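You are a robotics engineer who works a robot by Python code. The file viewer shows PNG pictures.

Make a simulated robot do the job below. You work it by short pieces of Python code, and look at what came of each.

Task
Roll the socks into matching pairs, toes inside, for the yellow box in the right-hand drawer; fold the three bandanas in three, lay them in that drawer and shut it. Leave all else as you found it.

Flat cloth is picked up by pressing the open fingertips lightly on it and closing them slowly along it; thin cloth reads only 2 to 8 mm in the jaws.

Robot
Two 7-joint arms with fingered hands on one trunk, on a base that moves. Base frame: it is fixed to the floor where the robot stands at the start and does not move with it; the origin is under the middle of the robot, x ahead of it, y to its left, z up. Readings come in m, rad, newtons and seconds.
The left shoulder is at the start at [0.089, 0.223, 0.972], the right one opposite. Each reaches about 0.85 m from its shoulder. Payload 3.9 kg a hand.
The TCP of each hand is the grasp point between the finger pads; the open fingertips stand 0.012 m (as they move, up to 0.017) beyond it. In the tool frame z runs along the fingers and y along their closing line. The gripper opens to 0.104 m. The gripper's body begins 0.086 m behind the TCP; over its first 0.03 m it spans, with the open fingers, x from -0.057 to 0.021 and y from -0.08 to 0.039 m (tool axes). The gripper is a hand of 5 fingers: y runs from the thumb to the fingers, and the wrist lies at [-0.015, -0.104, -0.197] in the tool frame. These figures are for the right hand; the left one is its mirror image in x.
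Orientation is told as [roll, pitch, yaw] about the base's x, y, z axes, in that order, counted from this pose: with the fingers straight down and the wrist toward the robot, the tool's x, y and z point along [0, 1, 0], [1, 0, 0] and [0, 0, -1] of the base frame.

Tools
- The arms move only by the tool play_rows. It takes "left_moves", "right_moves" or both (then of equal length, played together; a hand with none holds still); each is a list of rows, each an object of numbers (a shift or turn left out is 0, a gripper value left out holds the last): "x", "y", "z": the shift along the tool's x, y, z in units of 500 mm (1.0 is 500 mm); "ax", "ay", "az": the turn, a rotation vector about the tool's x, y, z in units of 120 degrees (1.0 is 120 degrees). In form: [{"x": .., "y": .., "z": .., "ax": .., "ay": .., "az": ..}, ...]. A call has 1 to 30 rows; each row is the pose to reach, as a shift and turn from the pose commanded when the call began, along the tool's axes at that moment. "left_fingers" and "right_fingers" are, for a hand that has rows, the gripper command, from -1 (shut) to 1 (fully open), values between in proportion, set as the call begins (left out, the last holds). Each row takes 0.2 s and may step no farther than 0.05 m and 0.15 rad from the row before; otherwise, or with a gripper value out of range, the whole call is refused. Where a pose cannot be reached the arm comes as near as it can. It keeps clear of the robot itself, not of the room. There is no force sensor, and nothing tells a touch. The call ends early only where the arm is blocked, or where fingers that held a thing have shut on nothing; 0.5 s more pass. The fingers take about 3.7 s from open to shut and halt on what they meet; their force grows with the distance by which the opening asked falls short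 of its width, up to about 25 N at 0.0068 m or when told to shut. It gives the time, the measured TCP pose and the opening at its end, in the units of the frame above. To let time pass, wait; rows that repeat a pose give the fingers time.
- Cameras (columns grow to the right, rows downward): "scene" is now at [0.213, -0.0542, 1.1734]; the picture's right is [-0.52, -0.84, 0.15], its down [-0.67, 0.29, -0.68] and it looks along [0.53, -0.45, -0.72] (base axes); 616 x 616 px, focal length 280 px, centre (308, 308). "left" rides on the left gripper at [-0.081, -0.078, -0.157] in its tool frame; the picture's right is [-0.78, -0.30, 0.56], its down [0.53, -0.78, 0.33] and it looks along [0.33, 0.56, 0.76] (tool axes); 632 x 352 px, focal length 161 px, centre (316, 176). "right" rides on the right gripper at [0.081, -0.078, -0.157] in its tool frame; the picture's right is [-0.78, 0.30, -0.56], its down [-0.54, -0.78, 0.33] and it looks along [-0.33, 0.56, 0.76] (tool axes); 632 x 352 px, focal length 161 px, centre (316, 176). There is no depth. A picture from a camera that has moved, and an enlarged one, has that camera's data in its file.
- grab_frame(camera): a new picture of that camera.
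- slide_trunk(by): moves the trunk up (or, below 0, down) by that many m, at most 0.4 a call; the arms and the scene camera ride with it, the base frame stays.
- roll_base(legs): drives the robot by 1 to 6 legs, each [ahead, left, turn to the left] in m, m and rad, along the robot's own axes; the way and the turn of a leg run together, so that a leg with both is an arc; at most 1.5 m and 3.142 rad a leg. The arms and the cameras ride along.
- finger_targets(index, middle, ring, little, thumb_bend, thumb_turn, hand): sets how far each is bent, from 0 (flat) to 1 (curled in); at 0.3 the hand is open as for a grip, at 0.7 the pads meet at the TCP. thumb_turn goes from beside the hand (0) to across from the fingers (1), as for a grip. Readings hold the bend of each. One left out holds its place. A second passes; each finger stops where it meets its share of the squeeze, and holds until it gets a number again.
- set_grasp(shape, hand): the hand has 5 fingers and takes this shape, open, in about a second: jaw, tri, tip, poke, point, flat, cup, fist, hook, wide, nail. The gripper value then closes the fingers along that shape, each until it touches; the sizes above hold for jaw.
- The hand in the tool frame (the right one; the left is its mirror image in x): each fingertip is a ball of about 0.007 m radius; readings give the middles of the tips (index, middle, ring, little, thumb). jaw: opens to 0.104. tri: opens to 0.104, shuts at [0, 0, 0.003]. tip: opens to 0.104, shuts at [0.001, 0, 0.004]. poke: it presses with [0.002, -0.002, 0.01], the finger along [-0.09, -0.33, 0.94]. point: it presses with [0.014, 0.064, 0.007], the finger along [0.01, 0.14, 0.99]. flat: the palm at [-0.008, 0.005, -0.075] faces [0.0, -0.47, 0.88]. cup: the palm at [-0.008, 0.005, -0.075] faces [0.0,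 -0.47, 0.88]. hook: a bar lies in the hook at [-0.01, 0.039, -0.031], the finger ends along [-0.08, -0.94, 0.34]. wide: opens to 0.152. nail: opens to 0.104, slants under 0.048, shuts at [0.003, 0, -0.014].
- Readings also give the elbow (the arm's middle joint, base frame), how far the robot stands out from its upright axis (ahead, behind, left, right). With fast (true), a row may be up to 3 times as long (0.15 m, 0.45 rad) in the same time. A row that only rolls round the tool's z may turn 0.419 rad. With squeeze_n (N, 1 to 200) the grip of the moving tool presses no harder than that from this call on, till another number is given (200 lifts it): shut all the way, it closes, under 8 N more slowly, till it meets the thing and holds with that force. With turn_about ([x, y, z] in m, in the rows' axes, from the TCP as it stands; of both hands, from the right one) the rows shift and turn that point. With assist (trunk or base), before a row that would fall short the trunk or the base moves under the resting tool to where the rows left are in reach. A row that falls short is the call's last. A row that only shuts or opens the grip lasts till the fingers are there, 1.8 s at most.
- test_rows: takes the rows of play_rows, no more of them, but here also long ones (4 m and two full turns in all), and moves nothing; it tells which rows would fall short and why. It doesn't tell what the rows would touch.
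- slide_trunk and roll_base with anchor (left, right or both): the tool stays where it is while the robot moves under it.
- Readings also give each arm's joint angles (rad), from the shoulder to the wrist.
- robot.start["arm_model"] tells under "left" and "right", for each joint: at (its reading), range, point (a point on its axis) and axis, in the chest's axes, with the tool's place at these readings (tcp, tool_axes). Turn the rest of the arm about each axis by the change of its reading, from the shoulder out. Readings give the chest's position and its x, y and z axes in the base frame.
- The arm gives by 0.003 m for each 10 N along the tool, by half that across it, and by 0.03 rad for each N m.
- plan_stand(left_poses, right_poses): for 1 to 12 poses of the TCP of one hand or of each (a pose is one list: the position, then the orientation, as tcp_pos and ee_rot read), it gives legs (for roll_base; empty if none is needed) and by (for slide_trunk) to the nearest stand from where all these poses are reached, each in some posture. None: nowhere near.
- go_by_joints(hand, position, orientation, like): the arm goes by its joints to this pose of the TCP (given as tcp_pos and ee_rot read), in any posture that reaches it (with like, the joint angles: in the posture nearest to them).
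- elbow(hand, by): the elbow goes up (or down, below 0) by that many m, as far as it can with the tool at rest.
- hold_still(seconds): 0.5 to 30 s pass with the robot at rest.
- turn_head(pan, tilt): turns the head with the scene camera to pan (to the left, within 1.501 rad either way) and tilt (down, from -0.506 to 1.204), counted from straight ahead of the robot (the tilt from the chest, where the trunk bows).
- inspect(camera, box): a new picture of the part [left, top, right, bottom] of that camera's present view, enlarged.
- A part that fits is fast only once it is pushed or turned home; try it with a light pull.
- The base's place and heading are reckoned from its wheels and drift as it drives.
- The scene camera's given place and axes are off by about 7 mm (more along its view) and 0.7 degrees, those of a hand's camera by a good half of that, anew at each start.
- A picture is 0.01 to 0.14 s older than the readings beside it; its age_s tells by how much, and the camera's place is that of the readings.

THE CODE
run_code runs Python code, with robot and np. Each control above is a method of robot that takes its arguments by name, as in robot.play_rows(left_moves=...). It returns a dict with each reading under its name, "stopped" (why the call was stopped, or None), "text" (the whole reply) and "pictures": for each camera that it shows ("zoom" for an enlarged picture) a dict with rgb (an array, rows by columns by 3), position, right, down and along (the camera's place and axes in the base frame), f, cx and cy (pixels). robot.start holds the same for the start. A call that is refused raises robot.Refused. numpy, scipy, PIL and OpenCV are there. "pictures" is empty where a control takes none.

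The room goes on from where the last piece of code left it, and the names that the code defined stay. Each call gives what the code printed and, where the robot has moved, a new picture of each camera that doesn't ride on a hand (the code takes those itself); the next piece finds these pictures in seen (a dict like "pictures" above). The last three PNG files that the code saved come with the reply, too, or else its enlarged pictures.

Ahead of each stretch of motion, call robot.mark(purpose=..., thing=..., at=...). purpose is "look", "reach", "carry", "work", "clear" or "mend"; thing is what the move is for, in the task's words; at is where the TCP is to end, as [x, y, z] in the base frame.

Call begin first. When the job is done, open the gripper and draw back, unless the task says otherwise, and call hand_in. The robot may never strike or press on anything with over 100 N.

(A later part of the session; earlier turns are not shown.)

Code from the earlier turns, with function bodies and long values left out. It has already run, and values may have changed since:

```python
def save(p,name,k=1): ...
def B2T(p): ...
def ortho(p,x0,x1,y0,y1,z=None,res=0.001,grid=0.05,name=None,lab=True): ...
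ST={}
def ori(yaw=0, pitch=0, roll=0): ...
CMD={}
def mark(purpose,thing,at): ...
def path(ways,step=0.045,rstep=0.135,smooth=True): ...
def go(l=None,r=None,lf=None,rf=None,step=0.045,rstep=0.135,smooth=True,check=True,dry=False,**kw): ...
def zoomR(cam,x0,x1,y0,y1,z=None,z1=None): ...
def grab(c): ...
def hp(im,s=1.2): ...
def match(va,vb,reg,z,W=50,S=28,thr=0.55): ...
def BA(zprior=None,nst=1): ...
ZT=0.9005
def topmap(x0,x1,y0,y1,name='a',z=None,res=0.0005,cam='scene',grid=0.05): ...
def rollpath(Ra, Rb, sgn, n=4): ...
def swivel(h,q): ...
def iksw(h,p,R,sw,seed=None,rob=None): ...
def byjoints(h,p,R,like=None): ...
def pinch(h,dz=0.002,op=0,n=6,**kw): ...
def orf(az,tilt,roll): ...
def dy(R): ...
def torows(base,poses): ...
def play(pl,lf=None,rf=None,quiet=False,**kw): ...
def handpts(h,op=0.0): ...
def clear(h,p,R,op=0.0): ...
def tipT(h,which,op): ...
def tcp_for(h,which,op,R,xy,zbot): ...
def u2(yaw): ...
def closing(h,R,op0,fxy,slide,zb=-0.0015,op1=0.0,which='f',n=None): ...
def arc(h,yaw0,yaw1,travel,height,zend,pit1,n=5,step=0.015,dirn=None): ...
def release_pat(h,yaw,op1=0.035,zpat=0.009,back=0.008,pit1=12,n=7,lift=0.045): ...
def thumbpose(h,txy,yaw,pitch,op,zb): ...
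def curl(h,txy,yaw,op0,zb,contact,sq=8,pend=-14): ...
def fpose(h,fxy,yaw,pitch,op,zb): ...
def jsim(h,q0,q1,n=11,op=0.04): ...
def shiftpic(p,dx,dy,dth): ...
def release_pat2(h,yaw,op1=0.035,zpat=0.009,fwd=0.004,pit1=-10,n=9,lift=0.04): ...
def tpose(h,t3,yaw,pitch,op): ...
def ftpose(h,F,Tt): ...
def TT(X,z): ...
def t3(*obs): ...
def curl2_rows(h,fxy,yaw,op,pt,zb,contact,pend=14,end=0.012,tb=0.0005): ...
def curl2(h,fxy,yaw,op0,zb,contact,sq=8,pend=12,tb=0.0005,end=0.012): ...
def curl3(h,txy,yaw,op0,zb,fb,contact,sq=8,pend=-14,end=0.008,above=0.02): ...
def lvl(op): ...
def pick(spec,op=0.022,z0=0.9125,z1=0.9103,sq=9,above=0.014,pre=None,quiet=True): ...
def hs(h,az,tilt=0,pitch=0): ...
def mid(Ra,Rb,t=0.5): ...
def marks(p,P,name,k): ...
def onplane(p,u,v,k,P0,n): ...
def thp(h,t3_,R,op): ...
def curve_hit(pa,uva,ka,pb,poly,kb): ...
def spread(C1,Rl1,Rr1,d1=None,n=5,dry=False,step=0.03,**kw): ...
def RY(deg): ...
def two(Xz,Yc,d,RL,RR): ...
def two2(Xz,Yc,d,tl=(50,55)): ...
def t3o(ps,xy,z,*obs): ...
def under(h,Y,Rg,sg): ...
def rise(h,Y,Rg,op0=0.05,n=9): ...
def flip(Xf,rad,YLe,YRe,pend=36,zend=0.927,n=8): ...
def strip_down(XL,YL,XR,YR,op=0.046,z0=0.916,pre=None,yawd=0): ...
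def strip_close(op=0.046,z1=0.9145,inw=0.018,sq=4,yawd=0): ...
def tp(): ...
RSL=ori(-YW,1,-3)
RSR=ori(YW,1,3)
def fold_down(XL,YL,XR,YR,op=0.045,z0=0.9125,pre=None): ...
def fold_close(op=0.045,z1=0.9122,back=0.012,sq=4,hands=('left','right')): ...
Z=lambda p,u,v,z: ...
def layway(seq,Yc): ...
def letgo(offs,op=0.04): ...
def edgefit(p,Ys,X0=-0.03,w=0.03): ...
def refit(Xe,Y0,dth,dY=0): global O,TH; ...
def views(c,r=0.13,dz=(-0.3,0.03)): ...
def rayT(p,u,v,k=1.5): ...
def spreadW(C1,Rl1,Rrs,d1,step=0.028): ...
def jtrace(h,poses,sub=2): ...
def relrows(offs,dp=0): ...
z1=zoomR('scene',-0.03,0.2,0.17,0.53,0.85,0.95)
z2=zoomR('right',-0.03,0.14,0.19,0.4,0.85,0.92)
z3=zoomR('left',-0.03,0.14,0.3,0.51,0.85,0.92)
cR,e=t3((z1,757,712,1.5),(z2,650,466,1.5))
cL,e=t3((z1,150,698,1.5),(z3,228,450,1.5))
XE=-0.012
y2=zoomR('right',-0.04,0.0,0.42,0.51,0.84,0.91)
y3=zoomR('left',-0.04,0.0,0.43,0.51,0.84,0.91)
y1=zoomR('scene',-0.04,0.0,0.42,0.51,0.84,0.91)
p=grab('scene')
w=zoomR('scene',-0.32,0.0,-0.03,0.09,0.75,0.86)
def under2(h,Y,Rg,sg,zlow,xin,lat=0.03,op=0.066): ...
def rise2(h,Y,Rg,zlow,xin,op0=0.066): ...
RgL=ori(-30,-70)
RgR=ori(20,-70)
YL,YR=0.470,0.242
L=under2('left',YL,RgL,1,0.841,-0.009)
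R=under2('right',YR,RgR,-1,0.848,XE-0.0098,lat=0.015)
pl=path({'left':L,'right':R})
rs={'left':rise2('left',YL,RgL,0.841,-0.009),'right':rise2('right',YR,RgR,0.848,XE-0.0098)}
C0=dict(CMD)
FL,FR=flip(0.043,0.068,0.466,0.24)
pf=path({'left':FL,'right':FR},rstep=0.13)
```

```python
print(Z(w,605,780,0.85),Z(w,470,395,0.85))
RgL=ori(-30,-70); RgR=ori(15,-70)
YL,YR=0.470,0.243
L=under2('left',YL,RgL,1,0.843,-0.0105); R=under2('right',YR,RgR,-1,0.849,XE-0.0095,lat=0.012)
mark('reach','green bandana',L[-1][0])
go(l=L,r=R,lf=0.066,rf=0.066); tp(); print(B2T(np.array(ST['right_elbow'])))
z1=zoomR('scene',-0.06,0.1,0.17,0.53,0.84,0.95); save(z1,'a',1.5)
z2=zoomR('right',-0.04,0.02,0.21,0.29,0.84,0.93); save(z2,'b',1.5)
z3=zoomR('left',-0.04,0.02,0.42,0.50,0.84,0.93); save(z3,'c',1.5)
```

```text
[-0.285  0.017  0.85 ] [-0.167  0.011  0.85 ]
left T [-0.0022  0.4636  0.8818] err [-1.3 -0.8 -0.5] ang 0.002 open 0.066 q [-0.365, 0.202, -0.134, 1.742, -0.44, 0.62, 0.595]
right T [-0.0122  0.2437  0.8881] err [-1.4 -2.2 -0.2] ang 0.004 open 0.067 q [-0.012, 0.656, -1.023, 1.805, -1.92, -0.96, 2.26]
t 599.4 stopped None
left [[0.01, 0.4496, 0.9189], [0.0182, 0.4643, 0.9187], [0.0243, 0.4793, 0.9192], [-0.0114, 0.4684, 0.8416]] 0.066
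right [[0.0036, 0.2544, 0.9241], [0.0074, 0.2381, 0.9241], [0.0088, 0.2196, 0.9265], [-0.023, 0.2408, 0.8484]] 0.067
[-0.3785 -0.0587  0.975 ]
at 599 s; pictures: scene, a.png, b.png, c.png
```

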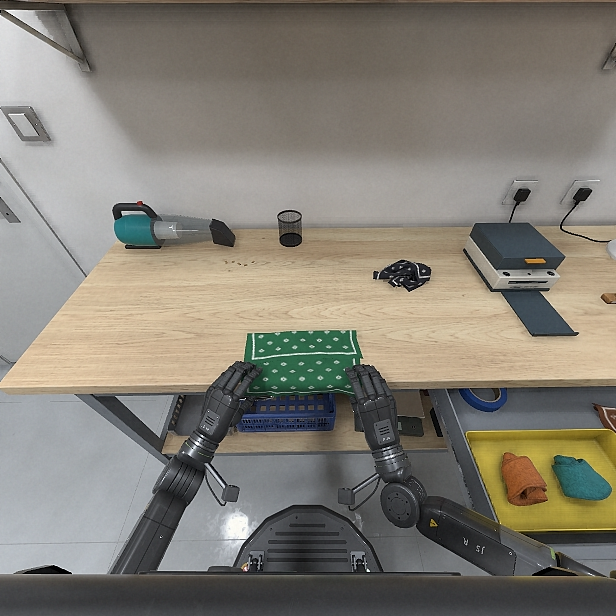

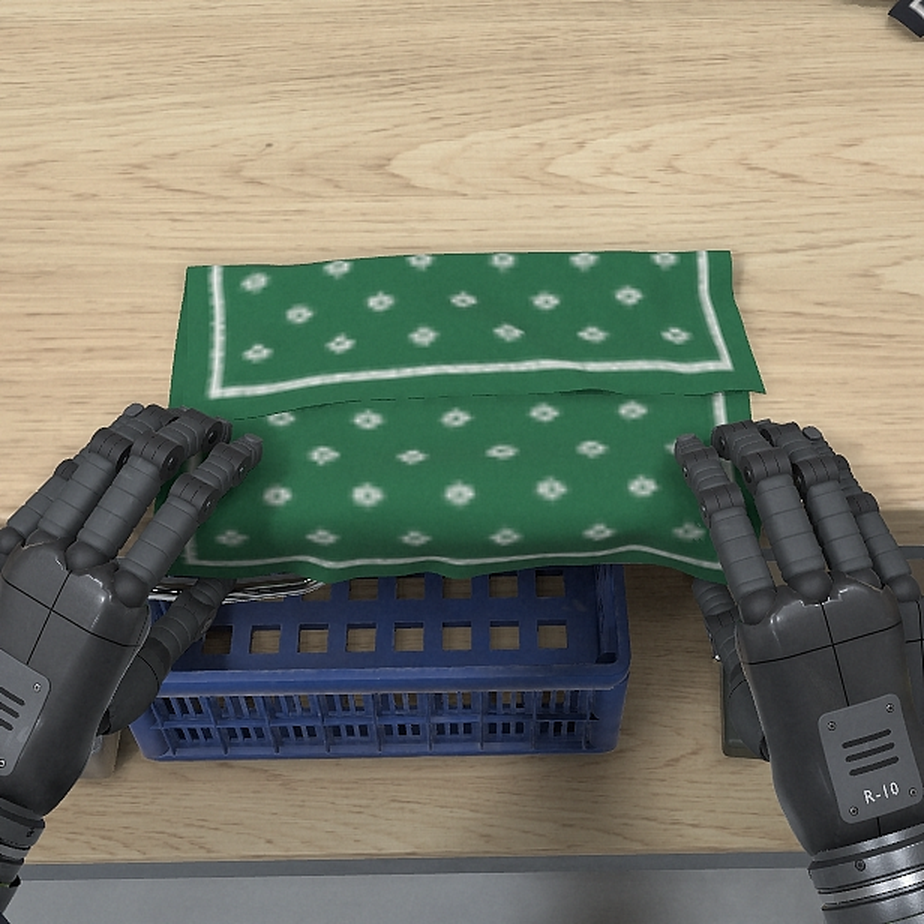

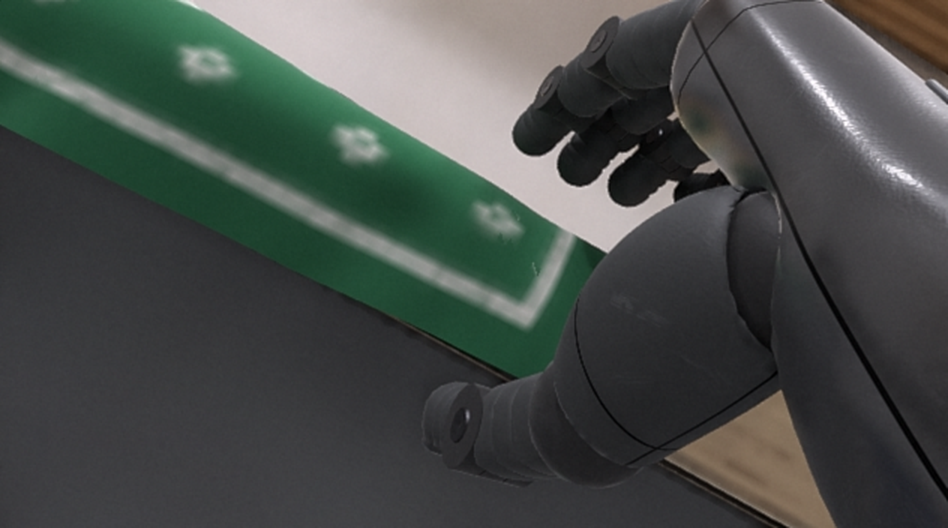

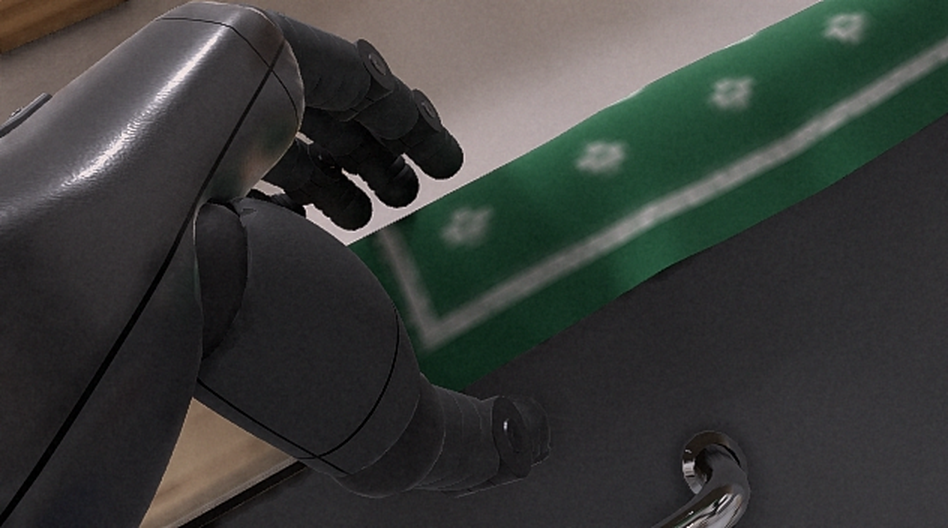

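```python
rs={'left':rise2('left',YL,RgL,0.843,-0.0105),'right':rise2('right',YR,RgR,0.849,XE-0.0095)}
play(rs,lf=0,rf=0,squeeze_n=4); tp()
z1=zoomR('scene',-0.06,0.1,0.17,0.53,0.84,0.95); save(z1,'a',1.5)
z2=zoomR('right',-0.05,0.02,0.21,0.29,0.87,0.93); save(z2,'b',1.5)
z3=zoomR('left',-0.05,0.02,0.42,0.50,0.87,0.93); save(z3,'c',1.5)
```

```text
left T [-0.0234  0.469   0.9076] err [-1.5 -1.1  0.3] ang 0.003 open 0.0 q [-0.447, 0.236, -0.124, 1.874, -0.433, 0.571, 0.613]
right T [-0.0233  0.2411  0.907 ] err [-1.3 -1.9 -0.3] ang 0.004 open 0.0 q [-0.044, 0.693, -1.007, 1.895, -1.892, -0.948, 2.206]
t 602.5 stopped None
left [[-0.0214, 0.4611, 0.9091], [-0.0134, 0.476, 0.9081], [-0.0099, 0.492, 0.9068], [-0.0234, 0.4681, 0.8975]] 0.0
right [[-0.0206, 0.2484, 0.9086], [-0.0153, 0.232, 0.9063], [-0.0147, 0.2144, 0.9069], [-0.0238, 0.2417, 0.8961]] 0.0
at 603 s; pictures: scene, a.png, b.png, c.png
```

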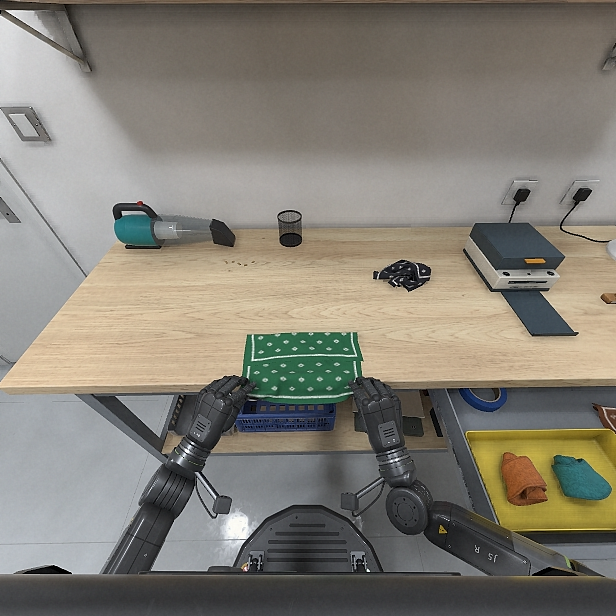

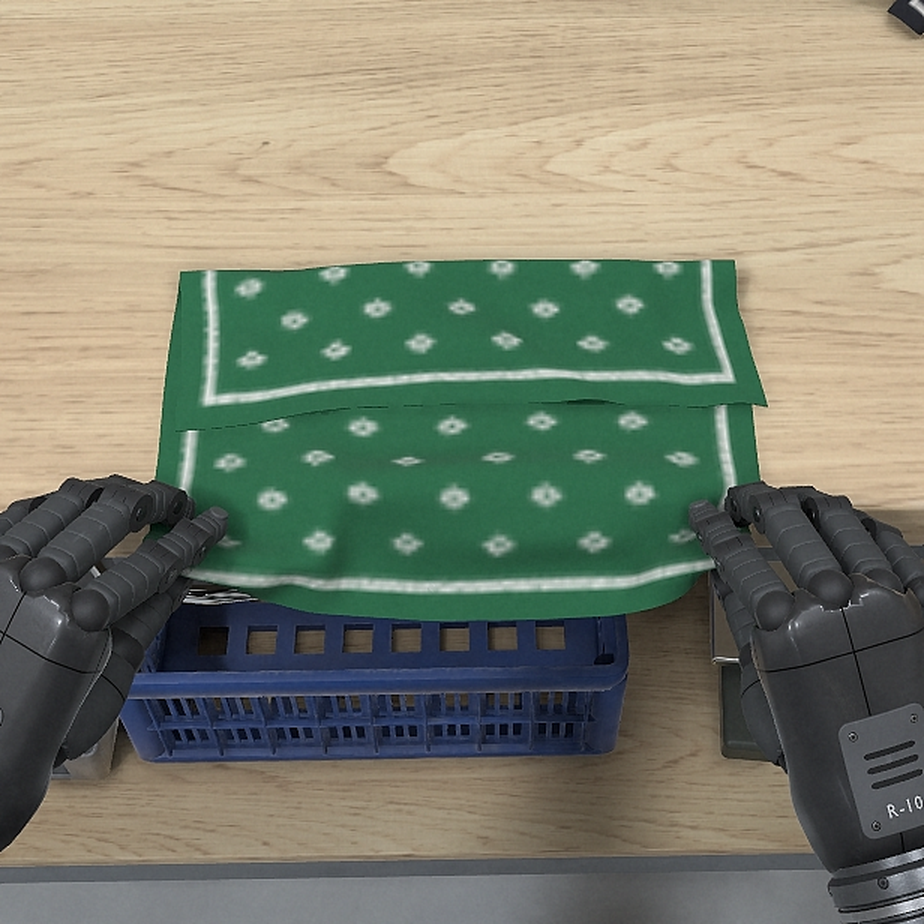

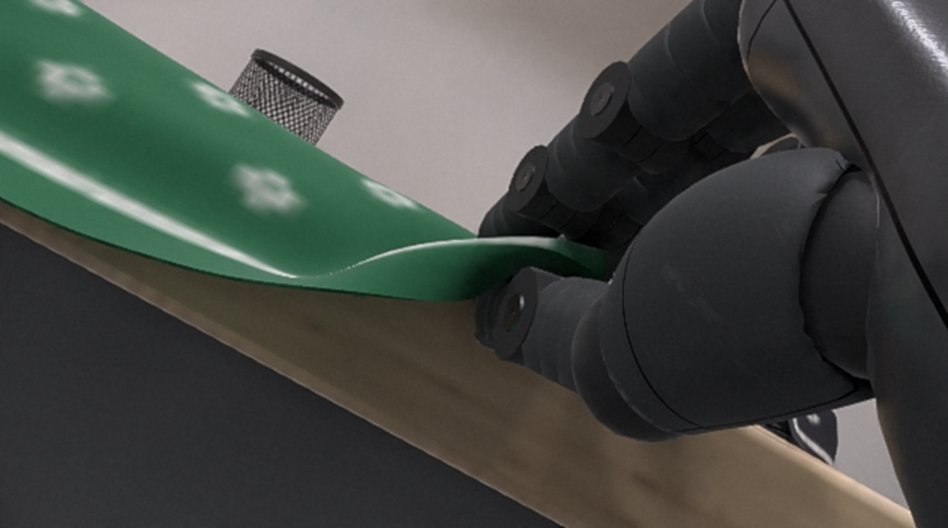

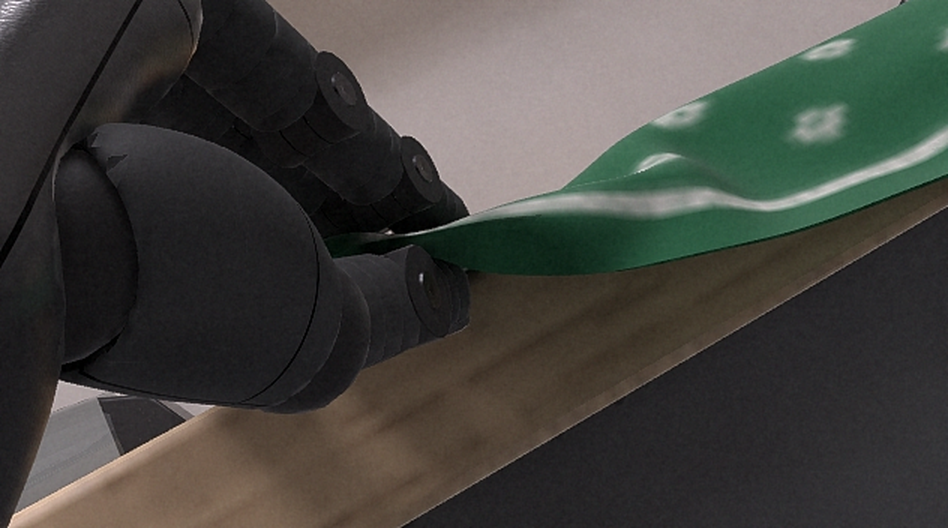

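```python
print('fold',[Z(z1,u,v,0.911) for u,v in((181,271),(460,261),(735,260))],'hem',[Z(z1,u,v,0.904) for u,v in((178,431),(460,406),(767,405))])
FL,FR=flip(0.039,0.058,0.4695,0.2425)
mark('work','green bandana',FL[-1][0])
go(l=FL,r=FR,rstep=0.13)
z1=zoomR('scene',0.0,0.16,0.17,0.53,0.9,0.95); save(z1,'a',1.5)
z2=zoomR('right',0.02,0.14,0.21,0.49,0.9,0.93); save(z2,'b',1.5)
z3=zoomR('left',0.02,0.14,0.21,0.49,0.9,0.93); save(z3,'c',1.5)
```

```text
fold [array([0.118, 0.49 , 0.911]), array([0.122, 0.352, 0.911]), array([0.12 , 0.215, 0.911])] hem [array([0.03 , 0.481, 0.904]), array([0.041, 0.352, 0.904]), array([0.04 , 0.21 , 0.904])]
left T [0.0927 0.4677 0.927 ] err [-0.8 -1.8  0. ] ang 0.003 open 0.0 q [0.827, 0.379, -0.635, 1.443, 0.899, -1.785, 0.819]
right T [0.0936 0.2414 0.9265] err [ 0.1 -1.1 -0.5] ang 0.004 open 0.0 q [0.892, 0.367, -0.745, 1.4, 0.956, -1.728, 0.843]
t 606.9 stopped None
at 607 s; pictures: scene, a.png, b.png, c.png
```

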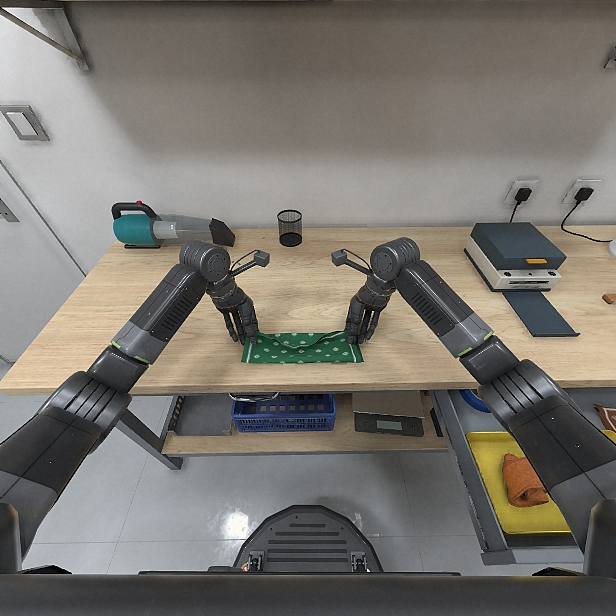

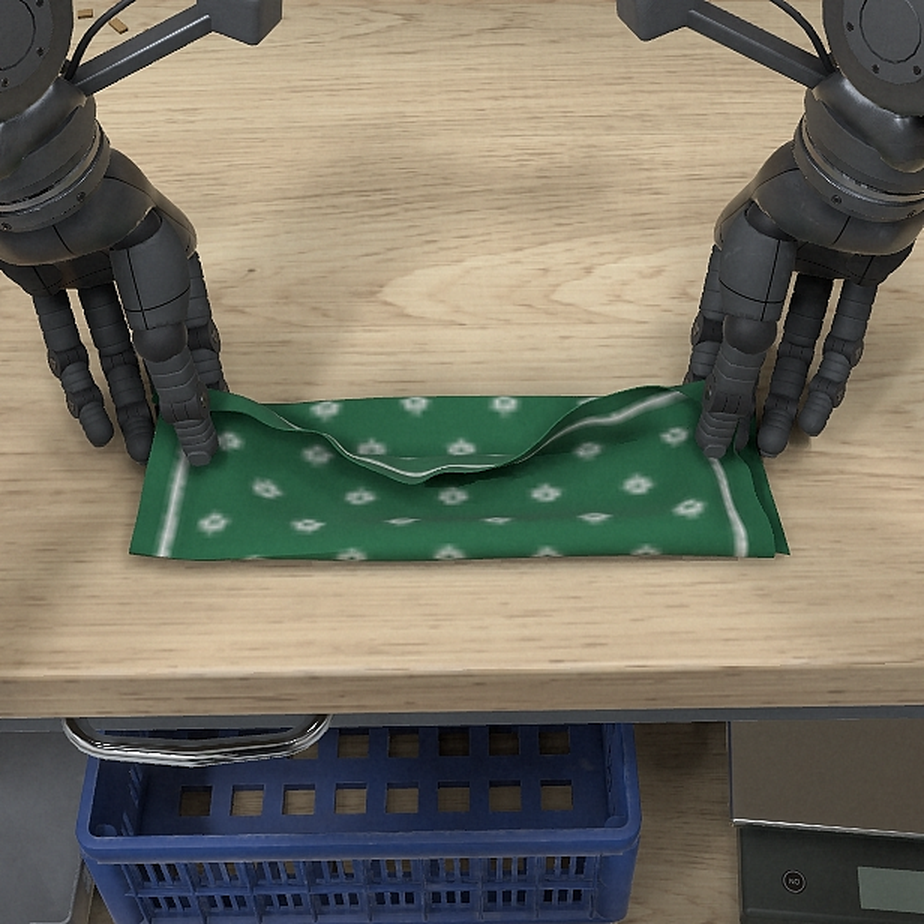

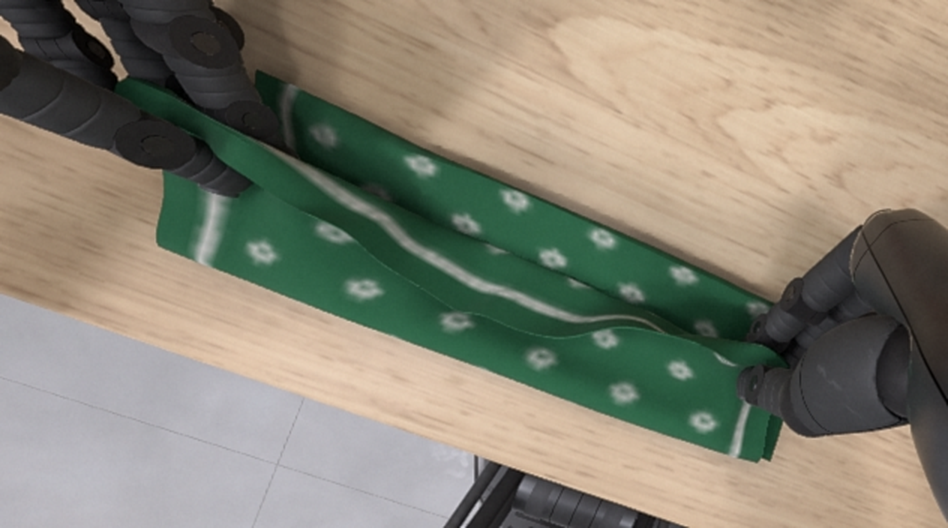

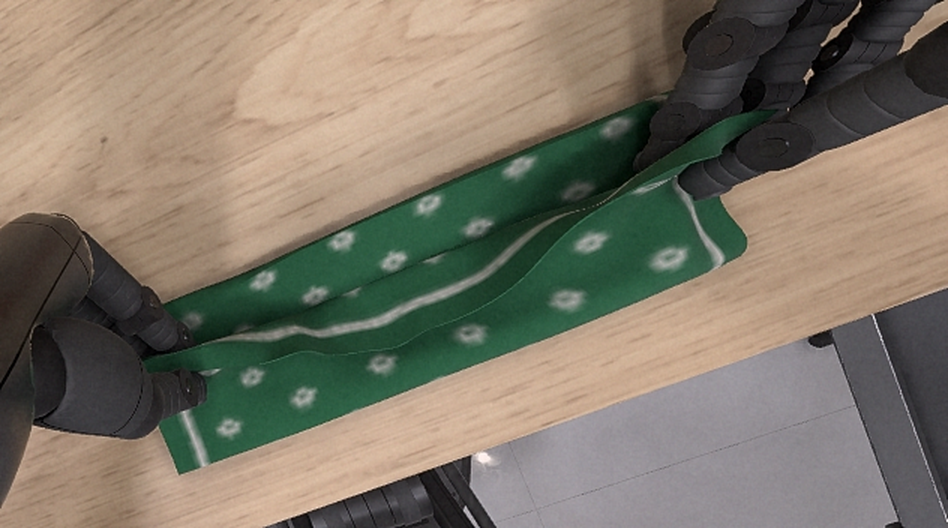

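```python
for pe in (52,48,44):
    L=[(np.array([0.095,0.474,0.928]),RY(pe)@hs('left',-88,72))]; R=[(np.array([0.095,0.238,0.928]),RY(pe)@hs('right',88,72))]
    if go(l=L,r=R,rstep=0.09,dry=True): break
print(pe); go(l=L,r=R,rstep=0.09)
z1=zoomR('scene',0.0,0.16,0.17,0.53,0.9,0.95); save(z1,'a',1.5)
z2=zoomR('right',0.02,0.14,0.21,0.49,0.9,0.93); save(z2,'b',1.5)
```

```text
4 rows: ['every row is in reach']
52
left T [0.0939 0.4732 0.9281] err [-1.1 -0.8  0.1] ang 0.002 open 0.0 q [0.963, 0.321, -0.696, 1.108, 1.066, -1.878, 0.773]
right T [0.0945 0.2369 0.9275] err [-0.5 -1.1 -0.5] ang 0.002 open 0.0 q [0.997, 0.267, -0.737, 1.054, 1.065, -1.859, 0.764]
t 608.6 stopped None
at 609 s; pictures: scene, a.png, b.png
```

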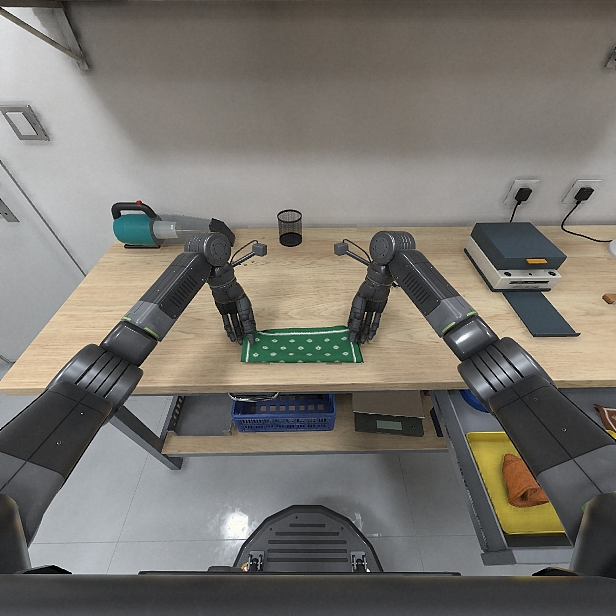

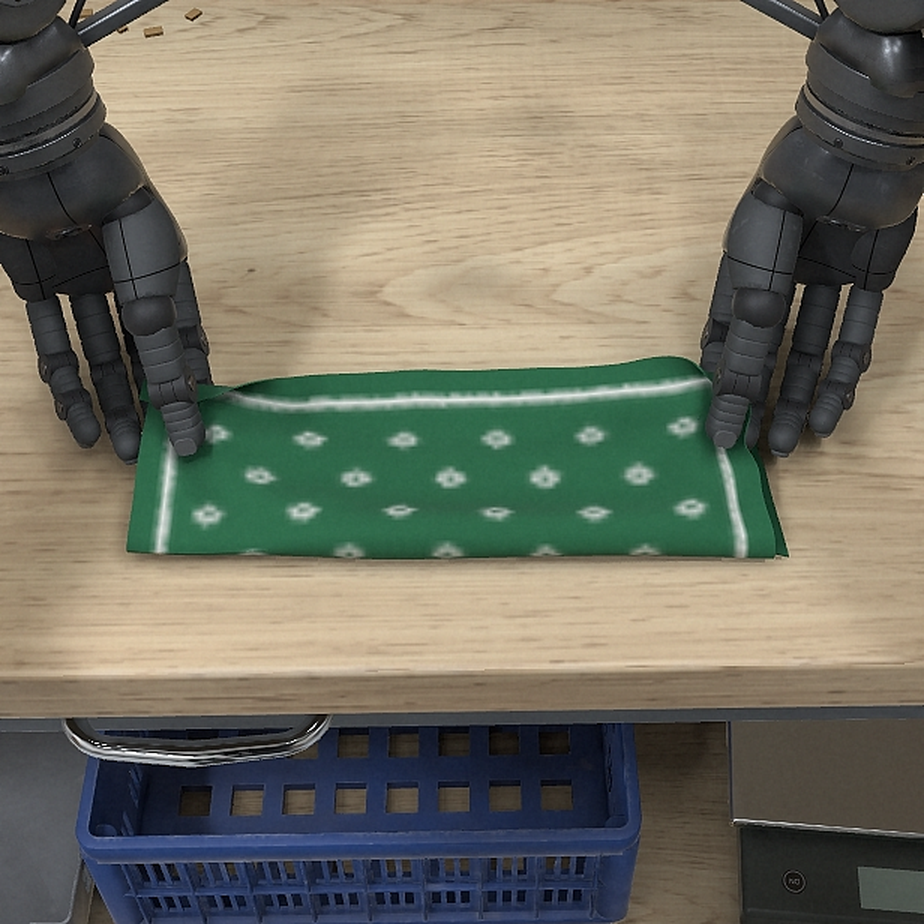

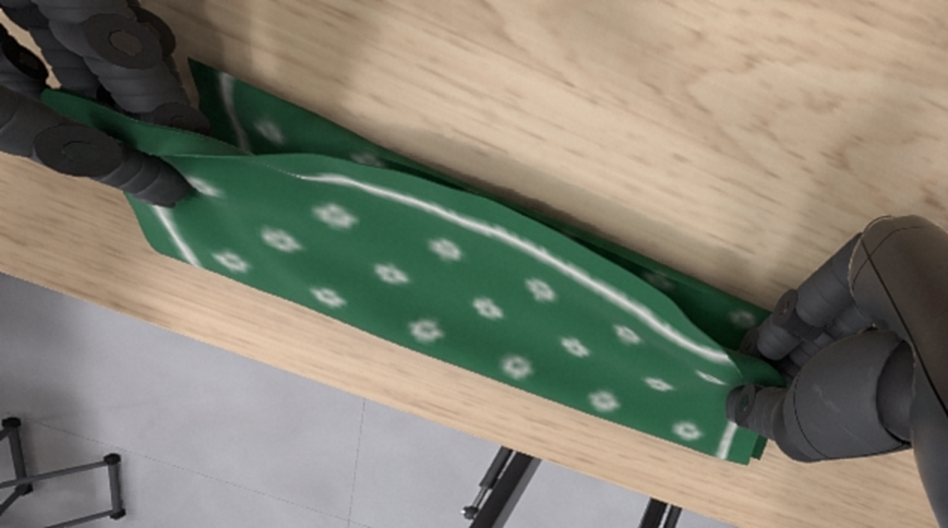

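```python
offs2=[(.002,0,.003),(.005,.002,.006),(.011,.006,.009),(.019,.014,.011),(.027,.028,.014),(.030,.043,.024),(.028,.048,.04)]
pl=relrows(offs2,-5); mark('clear','green bandana',pl['left'][-1][0])
play(pl,lf=0.024,rf=0.024)
z1=zoomR('scene',-0.02,0.18,0.17,0.53,0.9,0.93); save(z1,'a',1.5)
ortho(z1,-0.02,0.18,0.17,0.53,z=ZT+0.011,res=0.0005,name='b',grid=0.02)
z2=zoomR('right',0.02,0.14,0.21,0.49,0.9,0.93); save(z2,'c',1.5)
```

```text
left T [0.121  0.5207 0.9685] err [-2.  -1.3  0.5] ang 0.006 open 0.0244 q [0.778, 0.592, -0.588, 1.684, 0.888, -1.566, 0.796]
right T [0.1214 0.1885 0.9684] err [-1.6 -1.5  0.4] ang 0.002 open 0.024 q [0.827, 0.557, -0.656, 1.649, 0.895, -1.548, 0.81]
t 611.0 stopped None
at 611 s; pictures: scene, a.png, b.png, c.png
```

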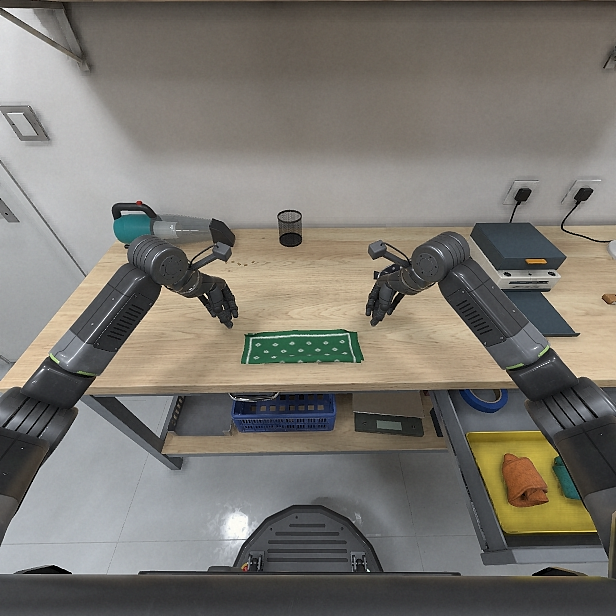

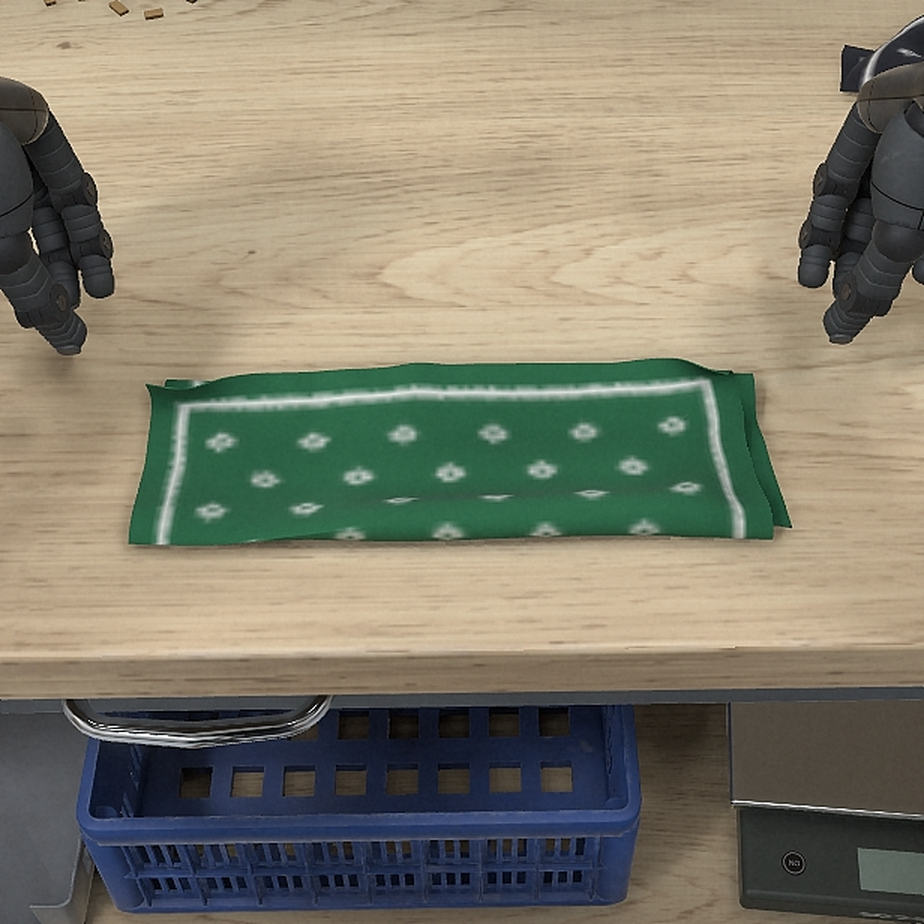

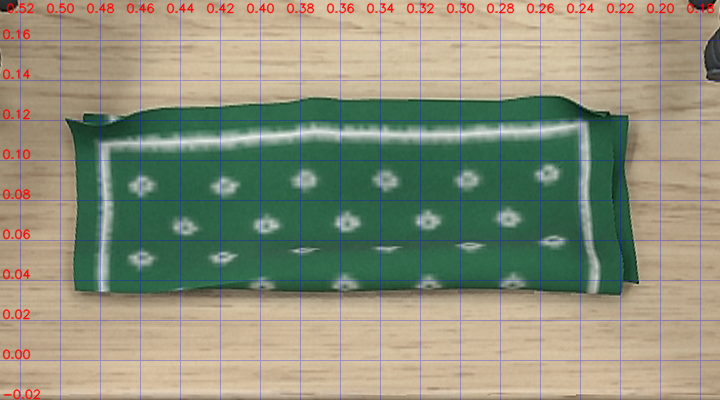

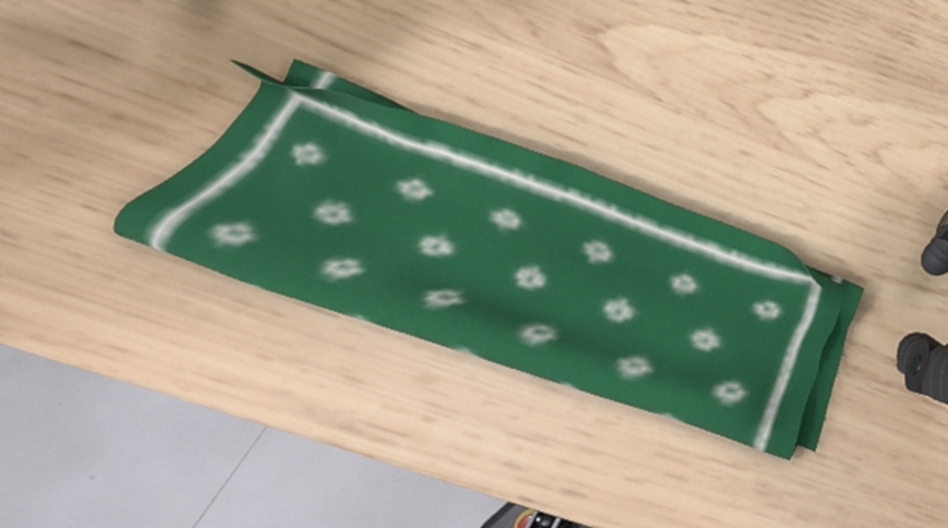

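```python
mark('reach','green bandana',[0.112,0.448,0.9125])
fold_down(0.112,0.448,0.114,0.262,z0=0.9128); tp()
fold_close(z1=0.9126); tp()
p1=zoomR('scene',0.0,0.16,0.19,0.52,ZT,ZT+0.05); save(p1,'a',1.5)
a=zoomR('left',0.02,0.16,0.40,0.51,ZT,ZT+0.03); save(a,'b',1.5)
b=zoomR('right',0.02,0.16,0.20,0.31,ZT,ZT+0.03); save(b,'c',1.5)
```

```text
left T [0.1104 0.4464 0.9136] err [-1.6 -1.6  0.8] ang 0.002 open 0.0444 q [0.723, 0.517, -0.86, 1.819, 0.511, -1.37, 0.73]
right T [0.1127 0.2613 0.9133] err [-1.3 -0.7  0.5] ang 0.004 open 0.0446 q [0.761, 0.473, -0.902, 1.775, 0.518, -1.353, 0.724]
t 612.6 stopped None
left [[0.1379, 0.4344, 0.9088], [0.1408, 0.4504, 0.9092], [0.1457, 0.466, 0.9124], [0.0809, 0.4523, 0.9113]] 0.0444
right [[0.1394, 0.2738, 0.9087], [0.1449, 0.257, 0.908], [0.1483, 0.2416, 0.9104], [0.084, 0.2557, 0.9108]] 0.0446
left T [0.0992 0.4492 0.9148] err [-1.1 -1.3  2.2] ang 0.003 open 0.0 q [0.702, 0.536, -0.857, 1.866, 0.506, -1.382, 0.747]
right T [0.101  0.2581 0.9137] err [-1.3 -1.4  1.1] ang 0.004 open 0.0 q [0.74, 0.496, -0.901, 1.824, 0.513, -1.367, 0.74]
t 615.0 stopped None
left [[0.1029, 0.4408, 0.9098], [0.1049, 0.4592, 0.9093], [0.1041, 0.4756, 0.9132], [0.0894, 0.4516, 0.9116]] 0.0
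right [[0.1034, 0.2649, 0.9102], [0.105, 0.248, 0.9091], [0.1066, 0.2318, 0.9119], [0.0924, 0.2567, 0.9106]] 0.0
at 615 s; pictures: scene, a.png, b.png, c.png
```

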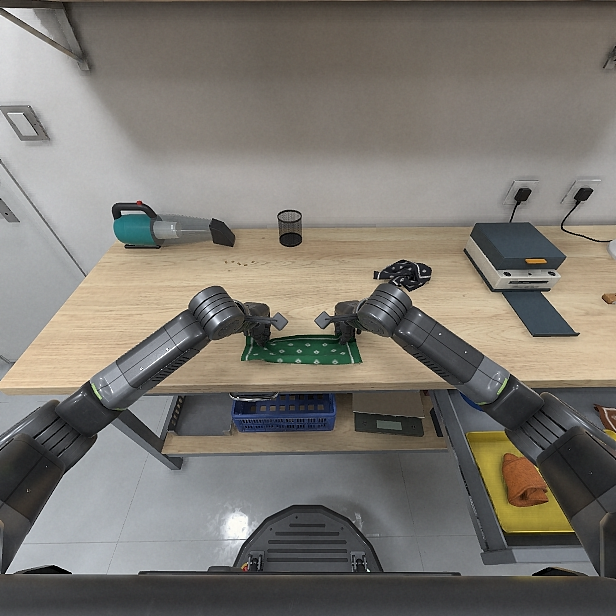

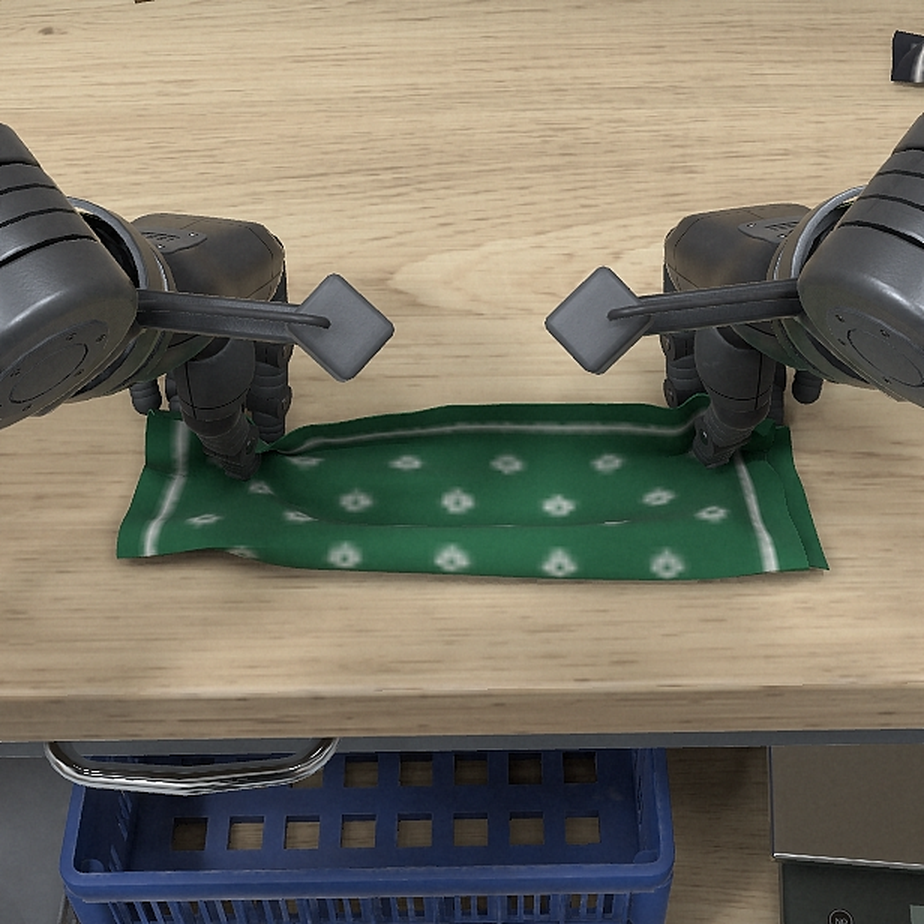

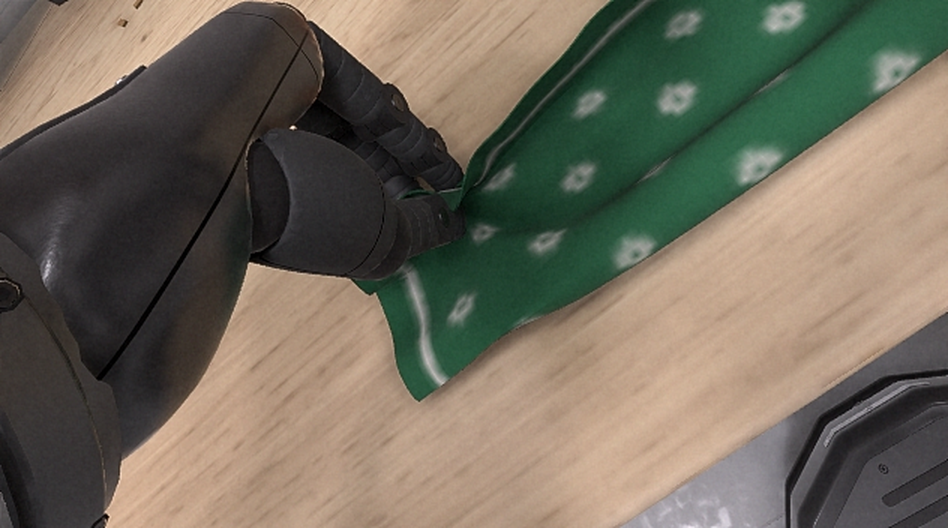

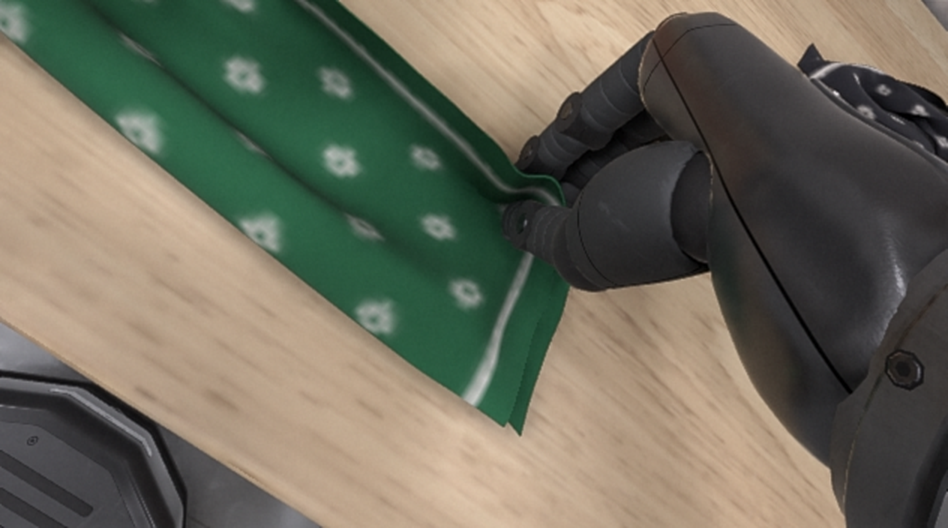

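```python
mark('carry','green bandana',[0.06,0.45,1.02])
pL=CMD['left'][0].copy(); pR=CMD['right'][0].copy()
go(l=[(pL+[-0.001,0,0.015],RSL,0.008),(pL+[-0.015,0,0.055],RSL,0.015)],r=[(pR+[-0.001,0,0.015],RSR,0.008),(pR+[-0.015,0,0.055],RSR,0.015)])
p1=zoomR('scene',0.0,0.16,0.19,0.52,ZT,ZT+0.07); save(p1,'a',1.5)
a=zoomR('scene',0.03,0.12,0.19,0.29,ZT,ZT+0.07); save(a,'b',1.5)
b=zoomR('scene',0.03,0.12,0.42,0.52,ZT,ZT+0.07); save(b,'c',1.5)
```

```text
left T [0.0833 0.4495 0.9681] err [-2.  -1.   0.5] ang 0.003 open 0.0 q [0.764, 0.546, -0.813, 1.984, 0.574, -1.539, 0.775]
right T [0.0862 0.2587 0.9682] err [-1.1 -0.8  0.6] ang 0.004 open 0.0 q [0.813, 0.51, -0.869, 1.939, 0.585, -1.517, 0.78]
t 616.4 stopped None
at 616 s; pictures: scene, a.png, b.png, c.png
```

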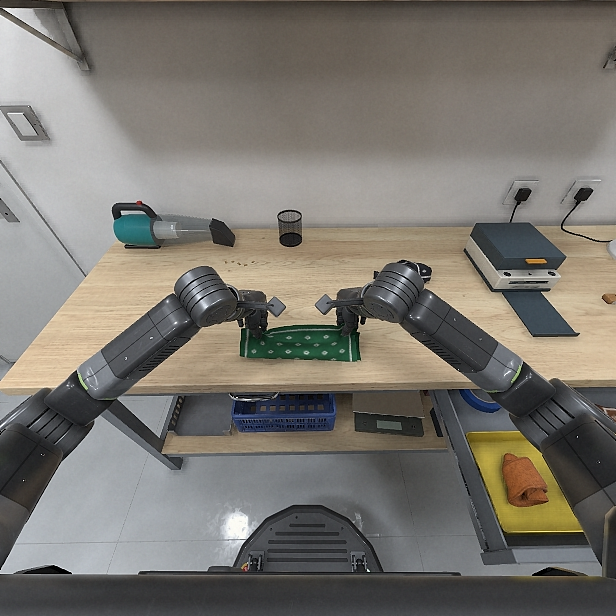

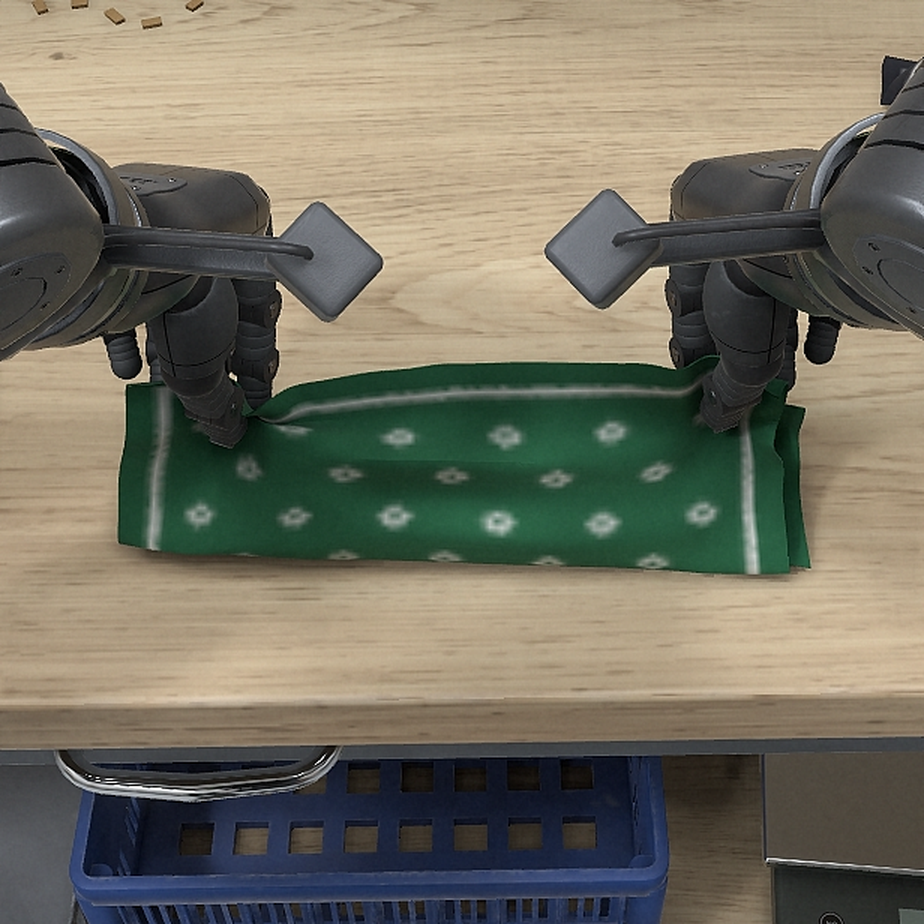

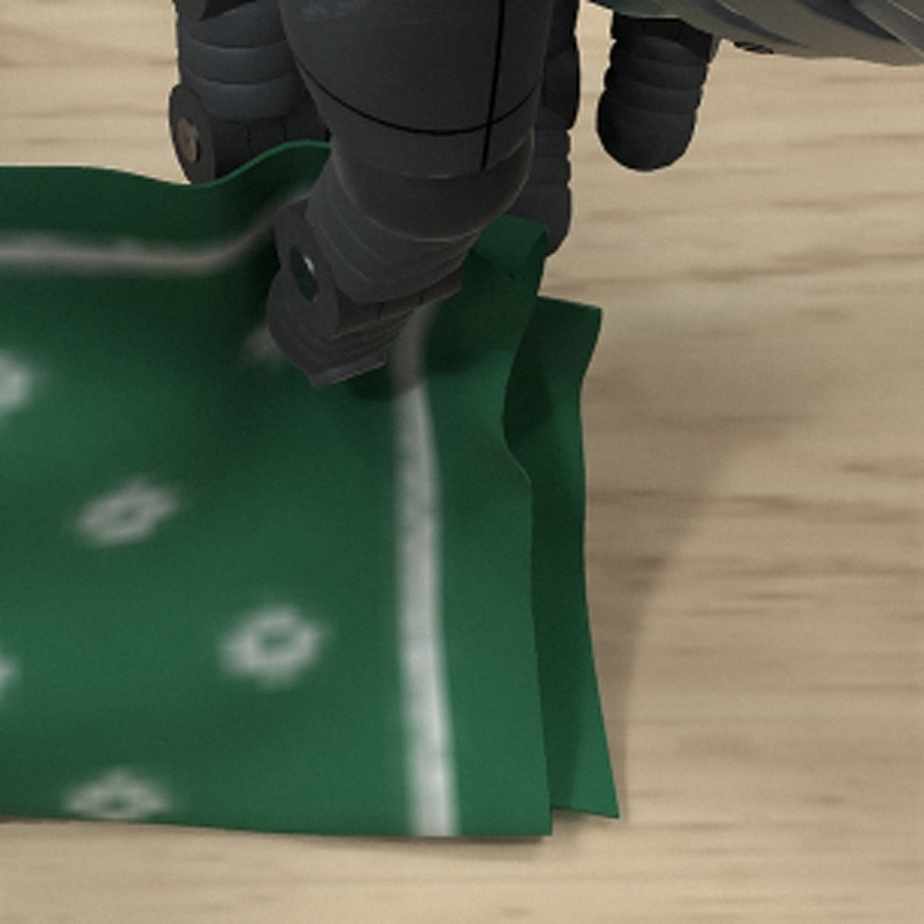

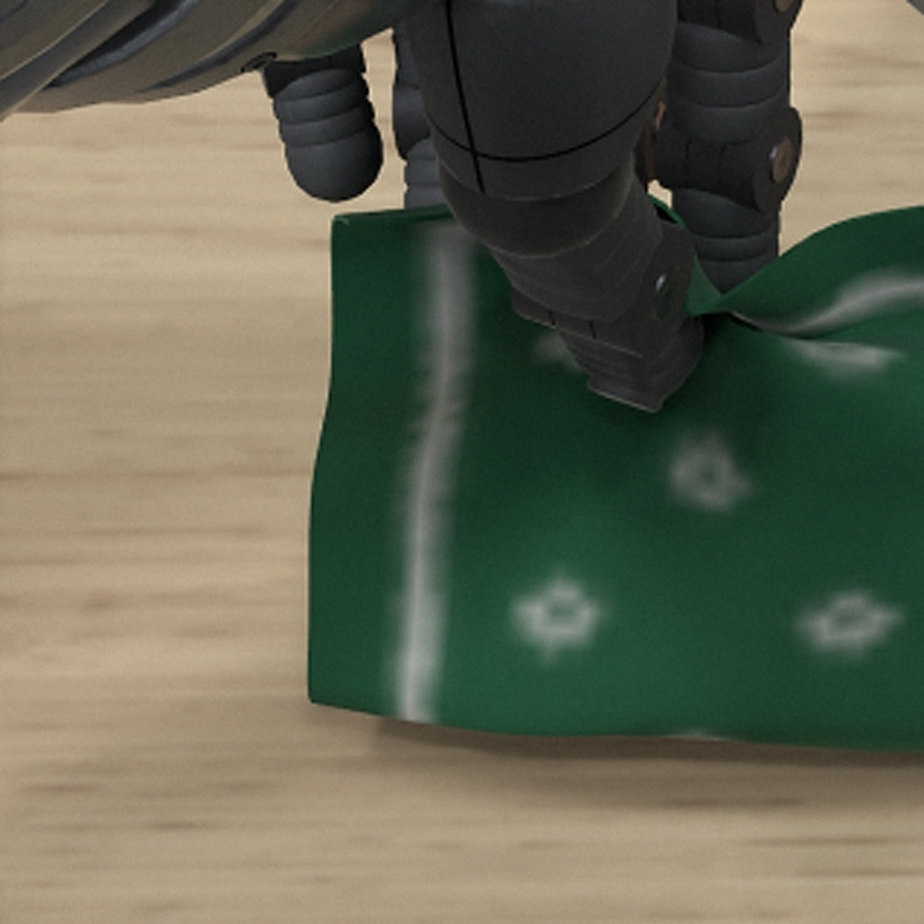

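```python
go(l=[(np.array([0.075,0.4505,1.02]),RSL,0.022)],r=[(np.array([0.076,0.2595,1.02]),RSR,0.022)],quiet=True)
p1=zoomR('scene',0.0,0.14,0.19,0.52,ZT,ZT+0.13); save(p1,'a',1.5)
g=p1['rgb'].astype(int); m=(g[...,1]>g[...,0]+15)&(g[...,1]>g[...,2]+5); rows=np.where(m.sum(1)>30)[0]; print(rows.min(),rows.max(),m.sum())
```

```text
223 353 45120
at 618 s; pictures: scene, a.png
```

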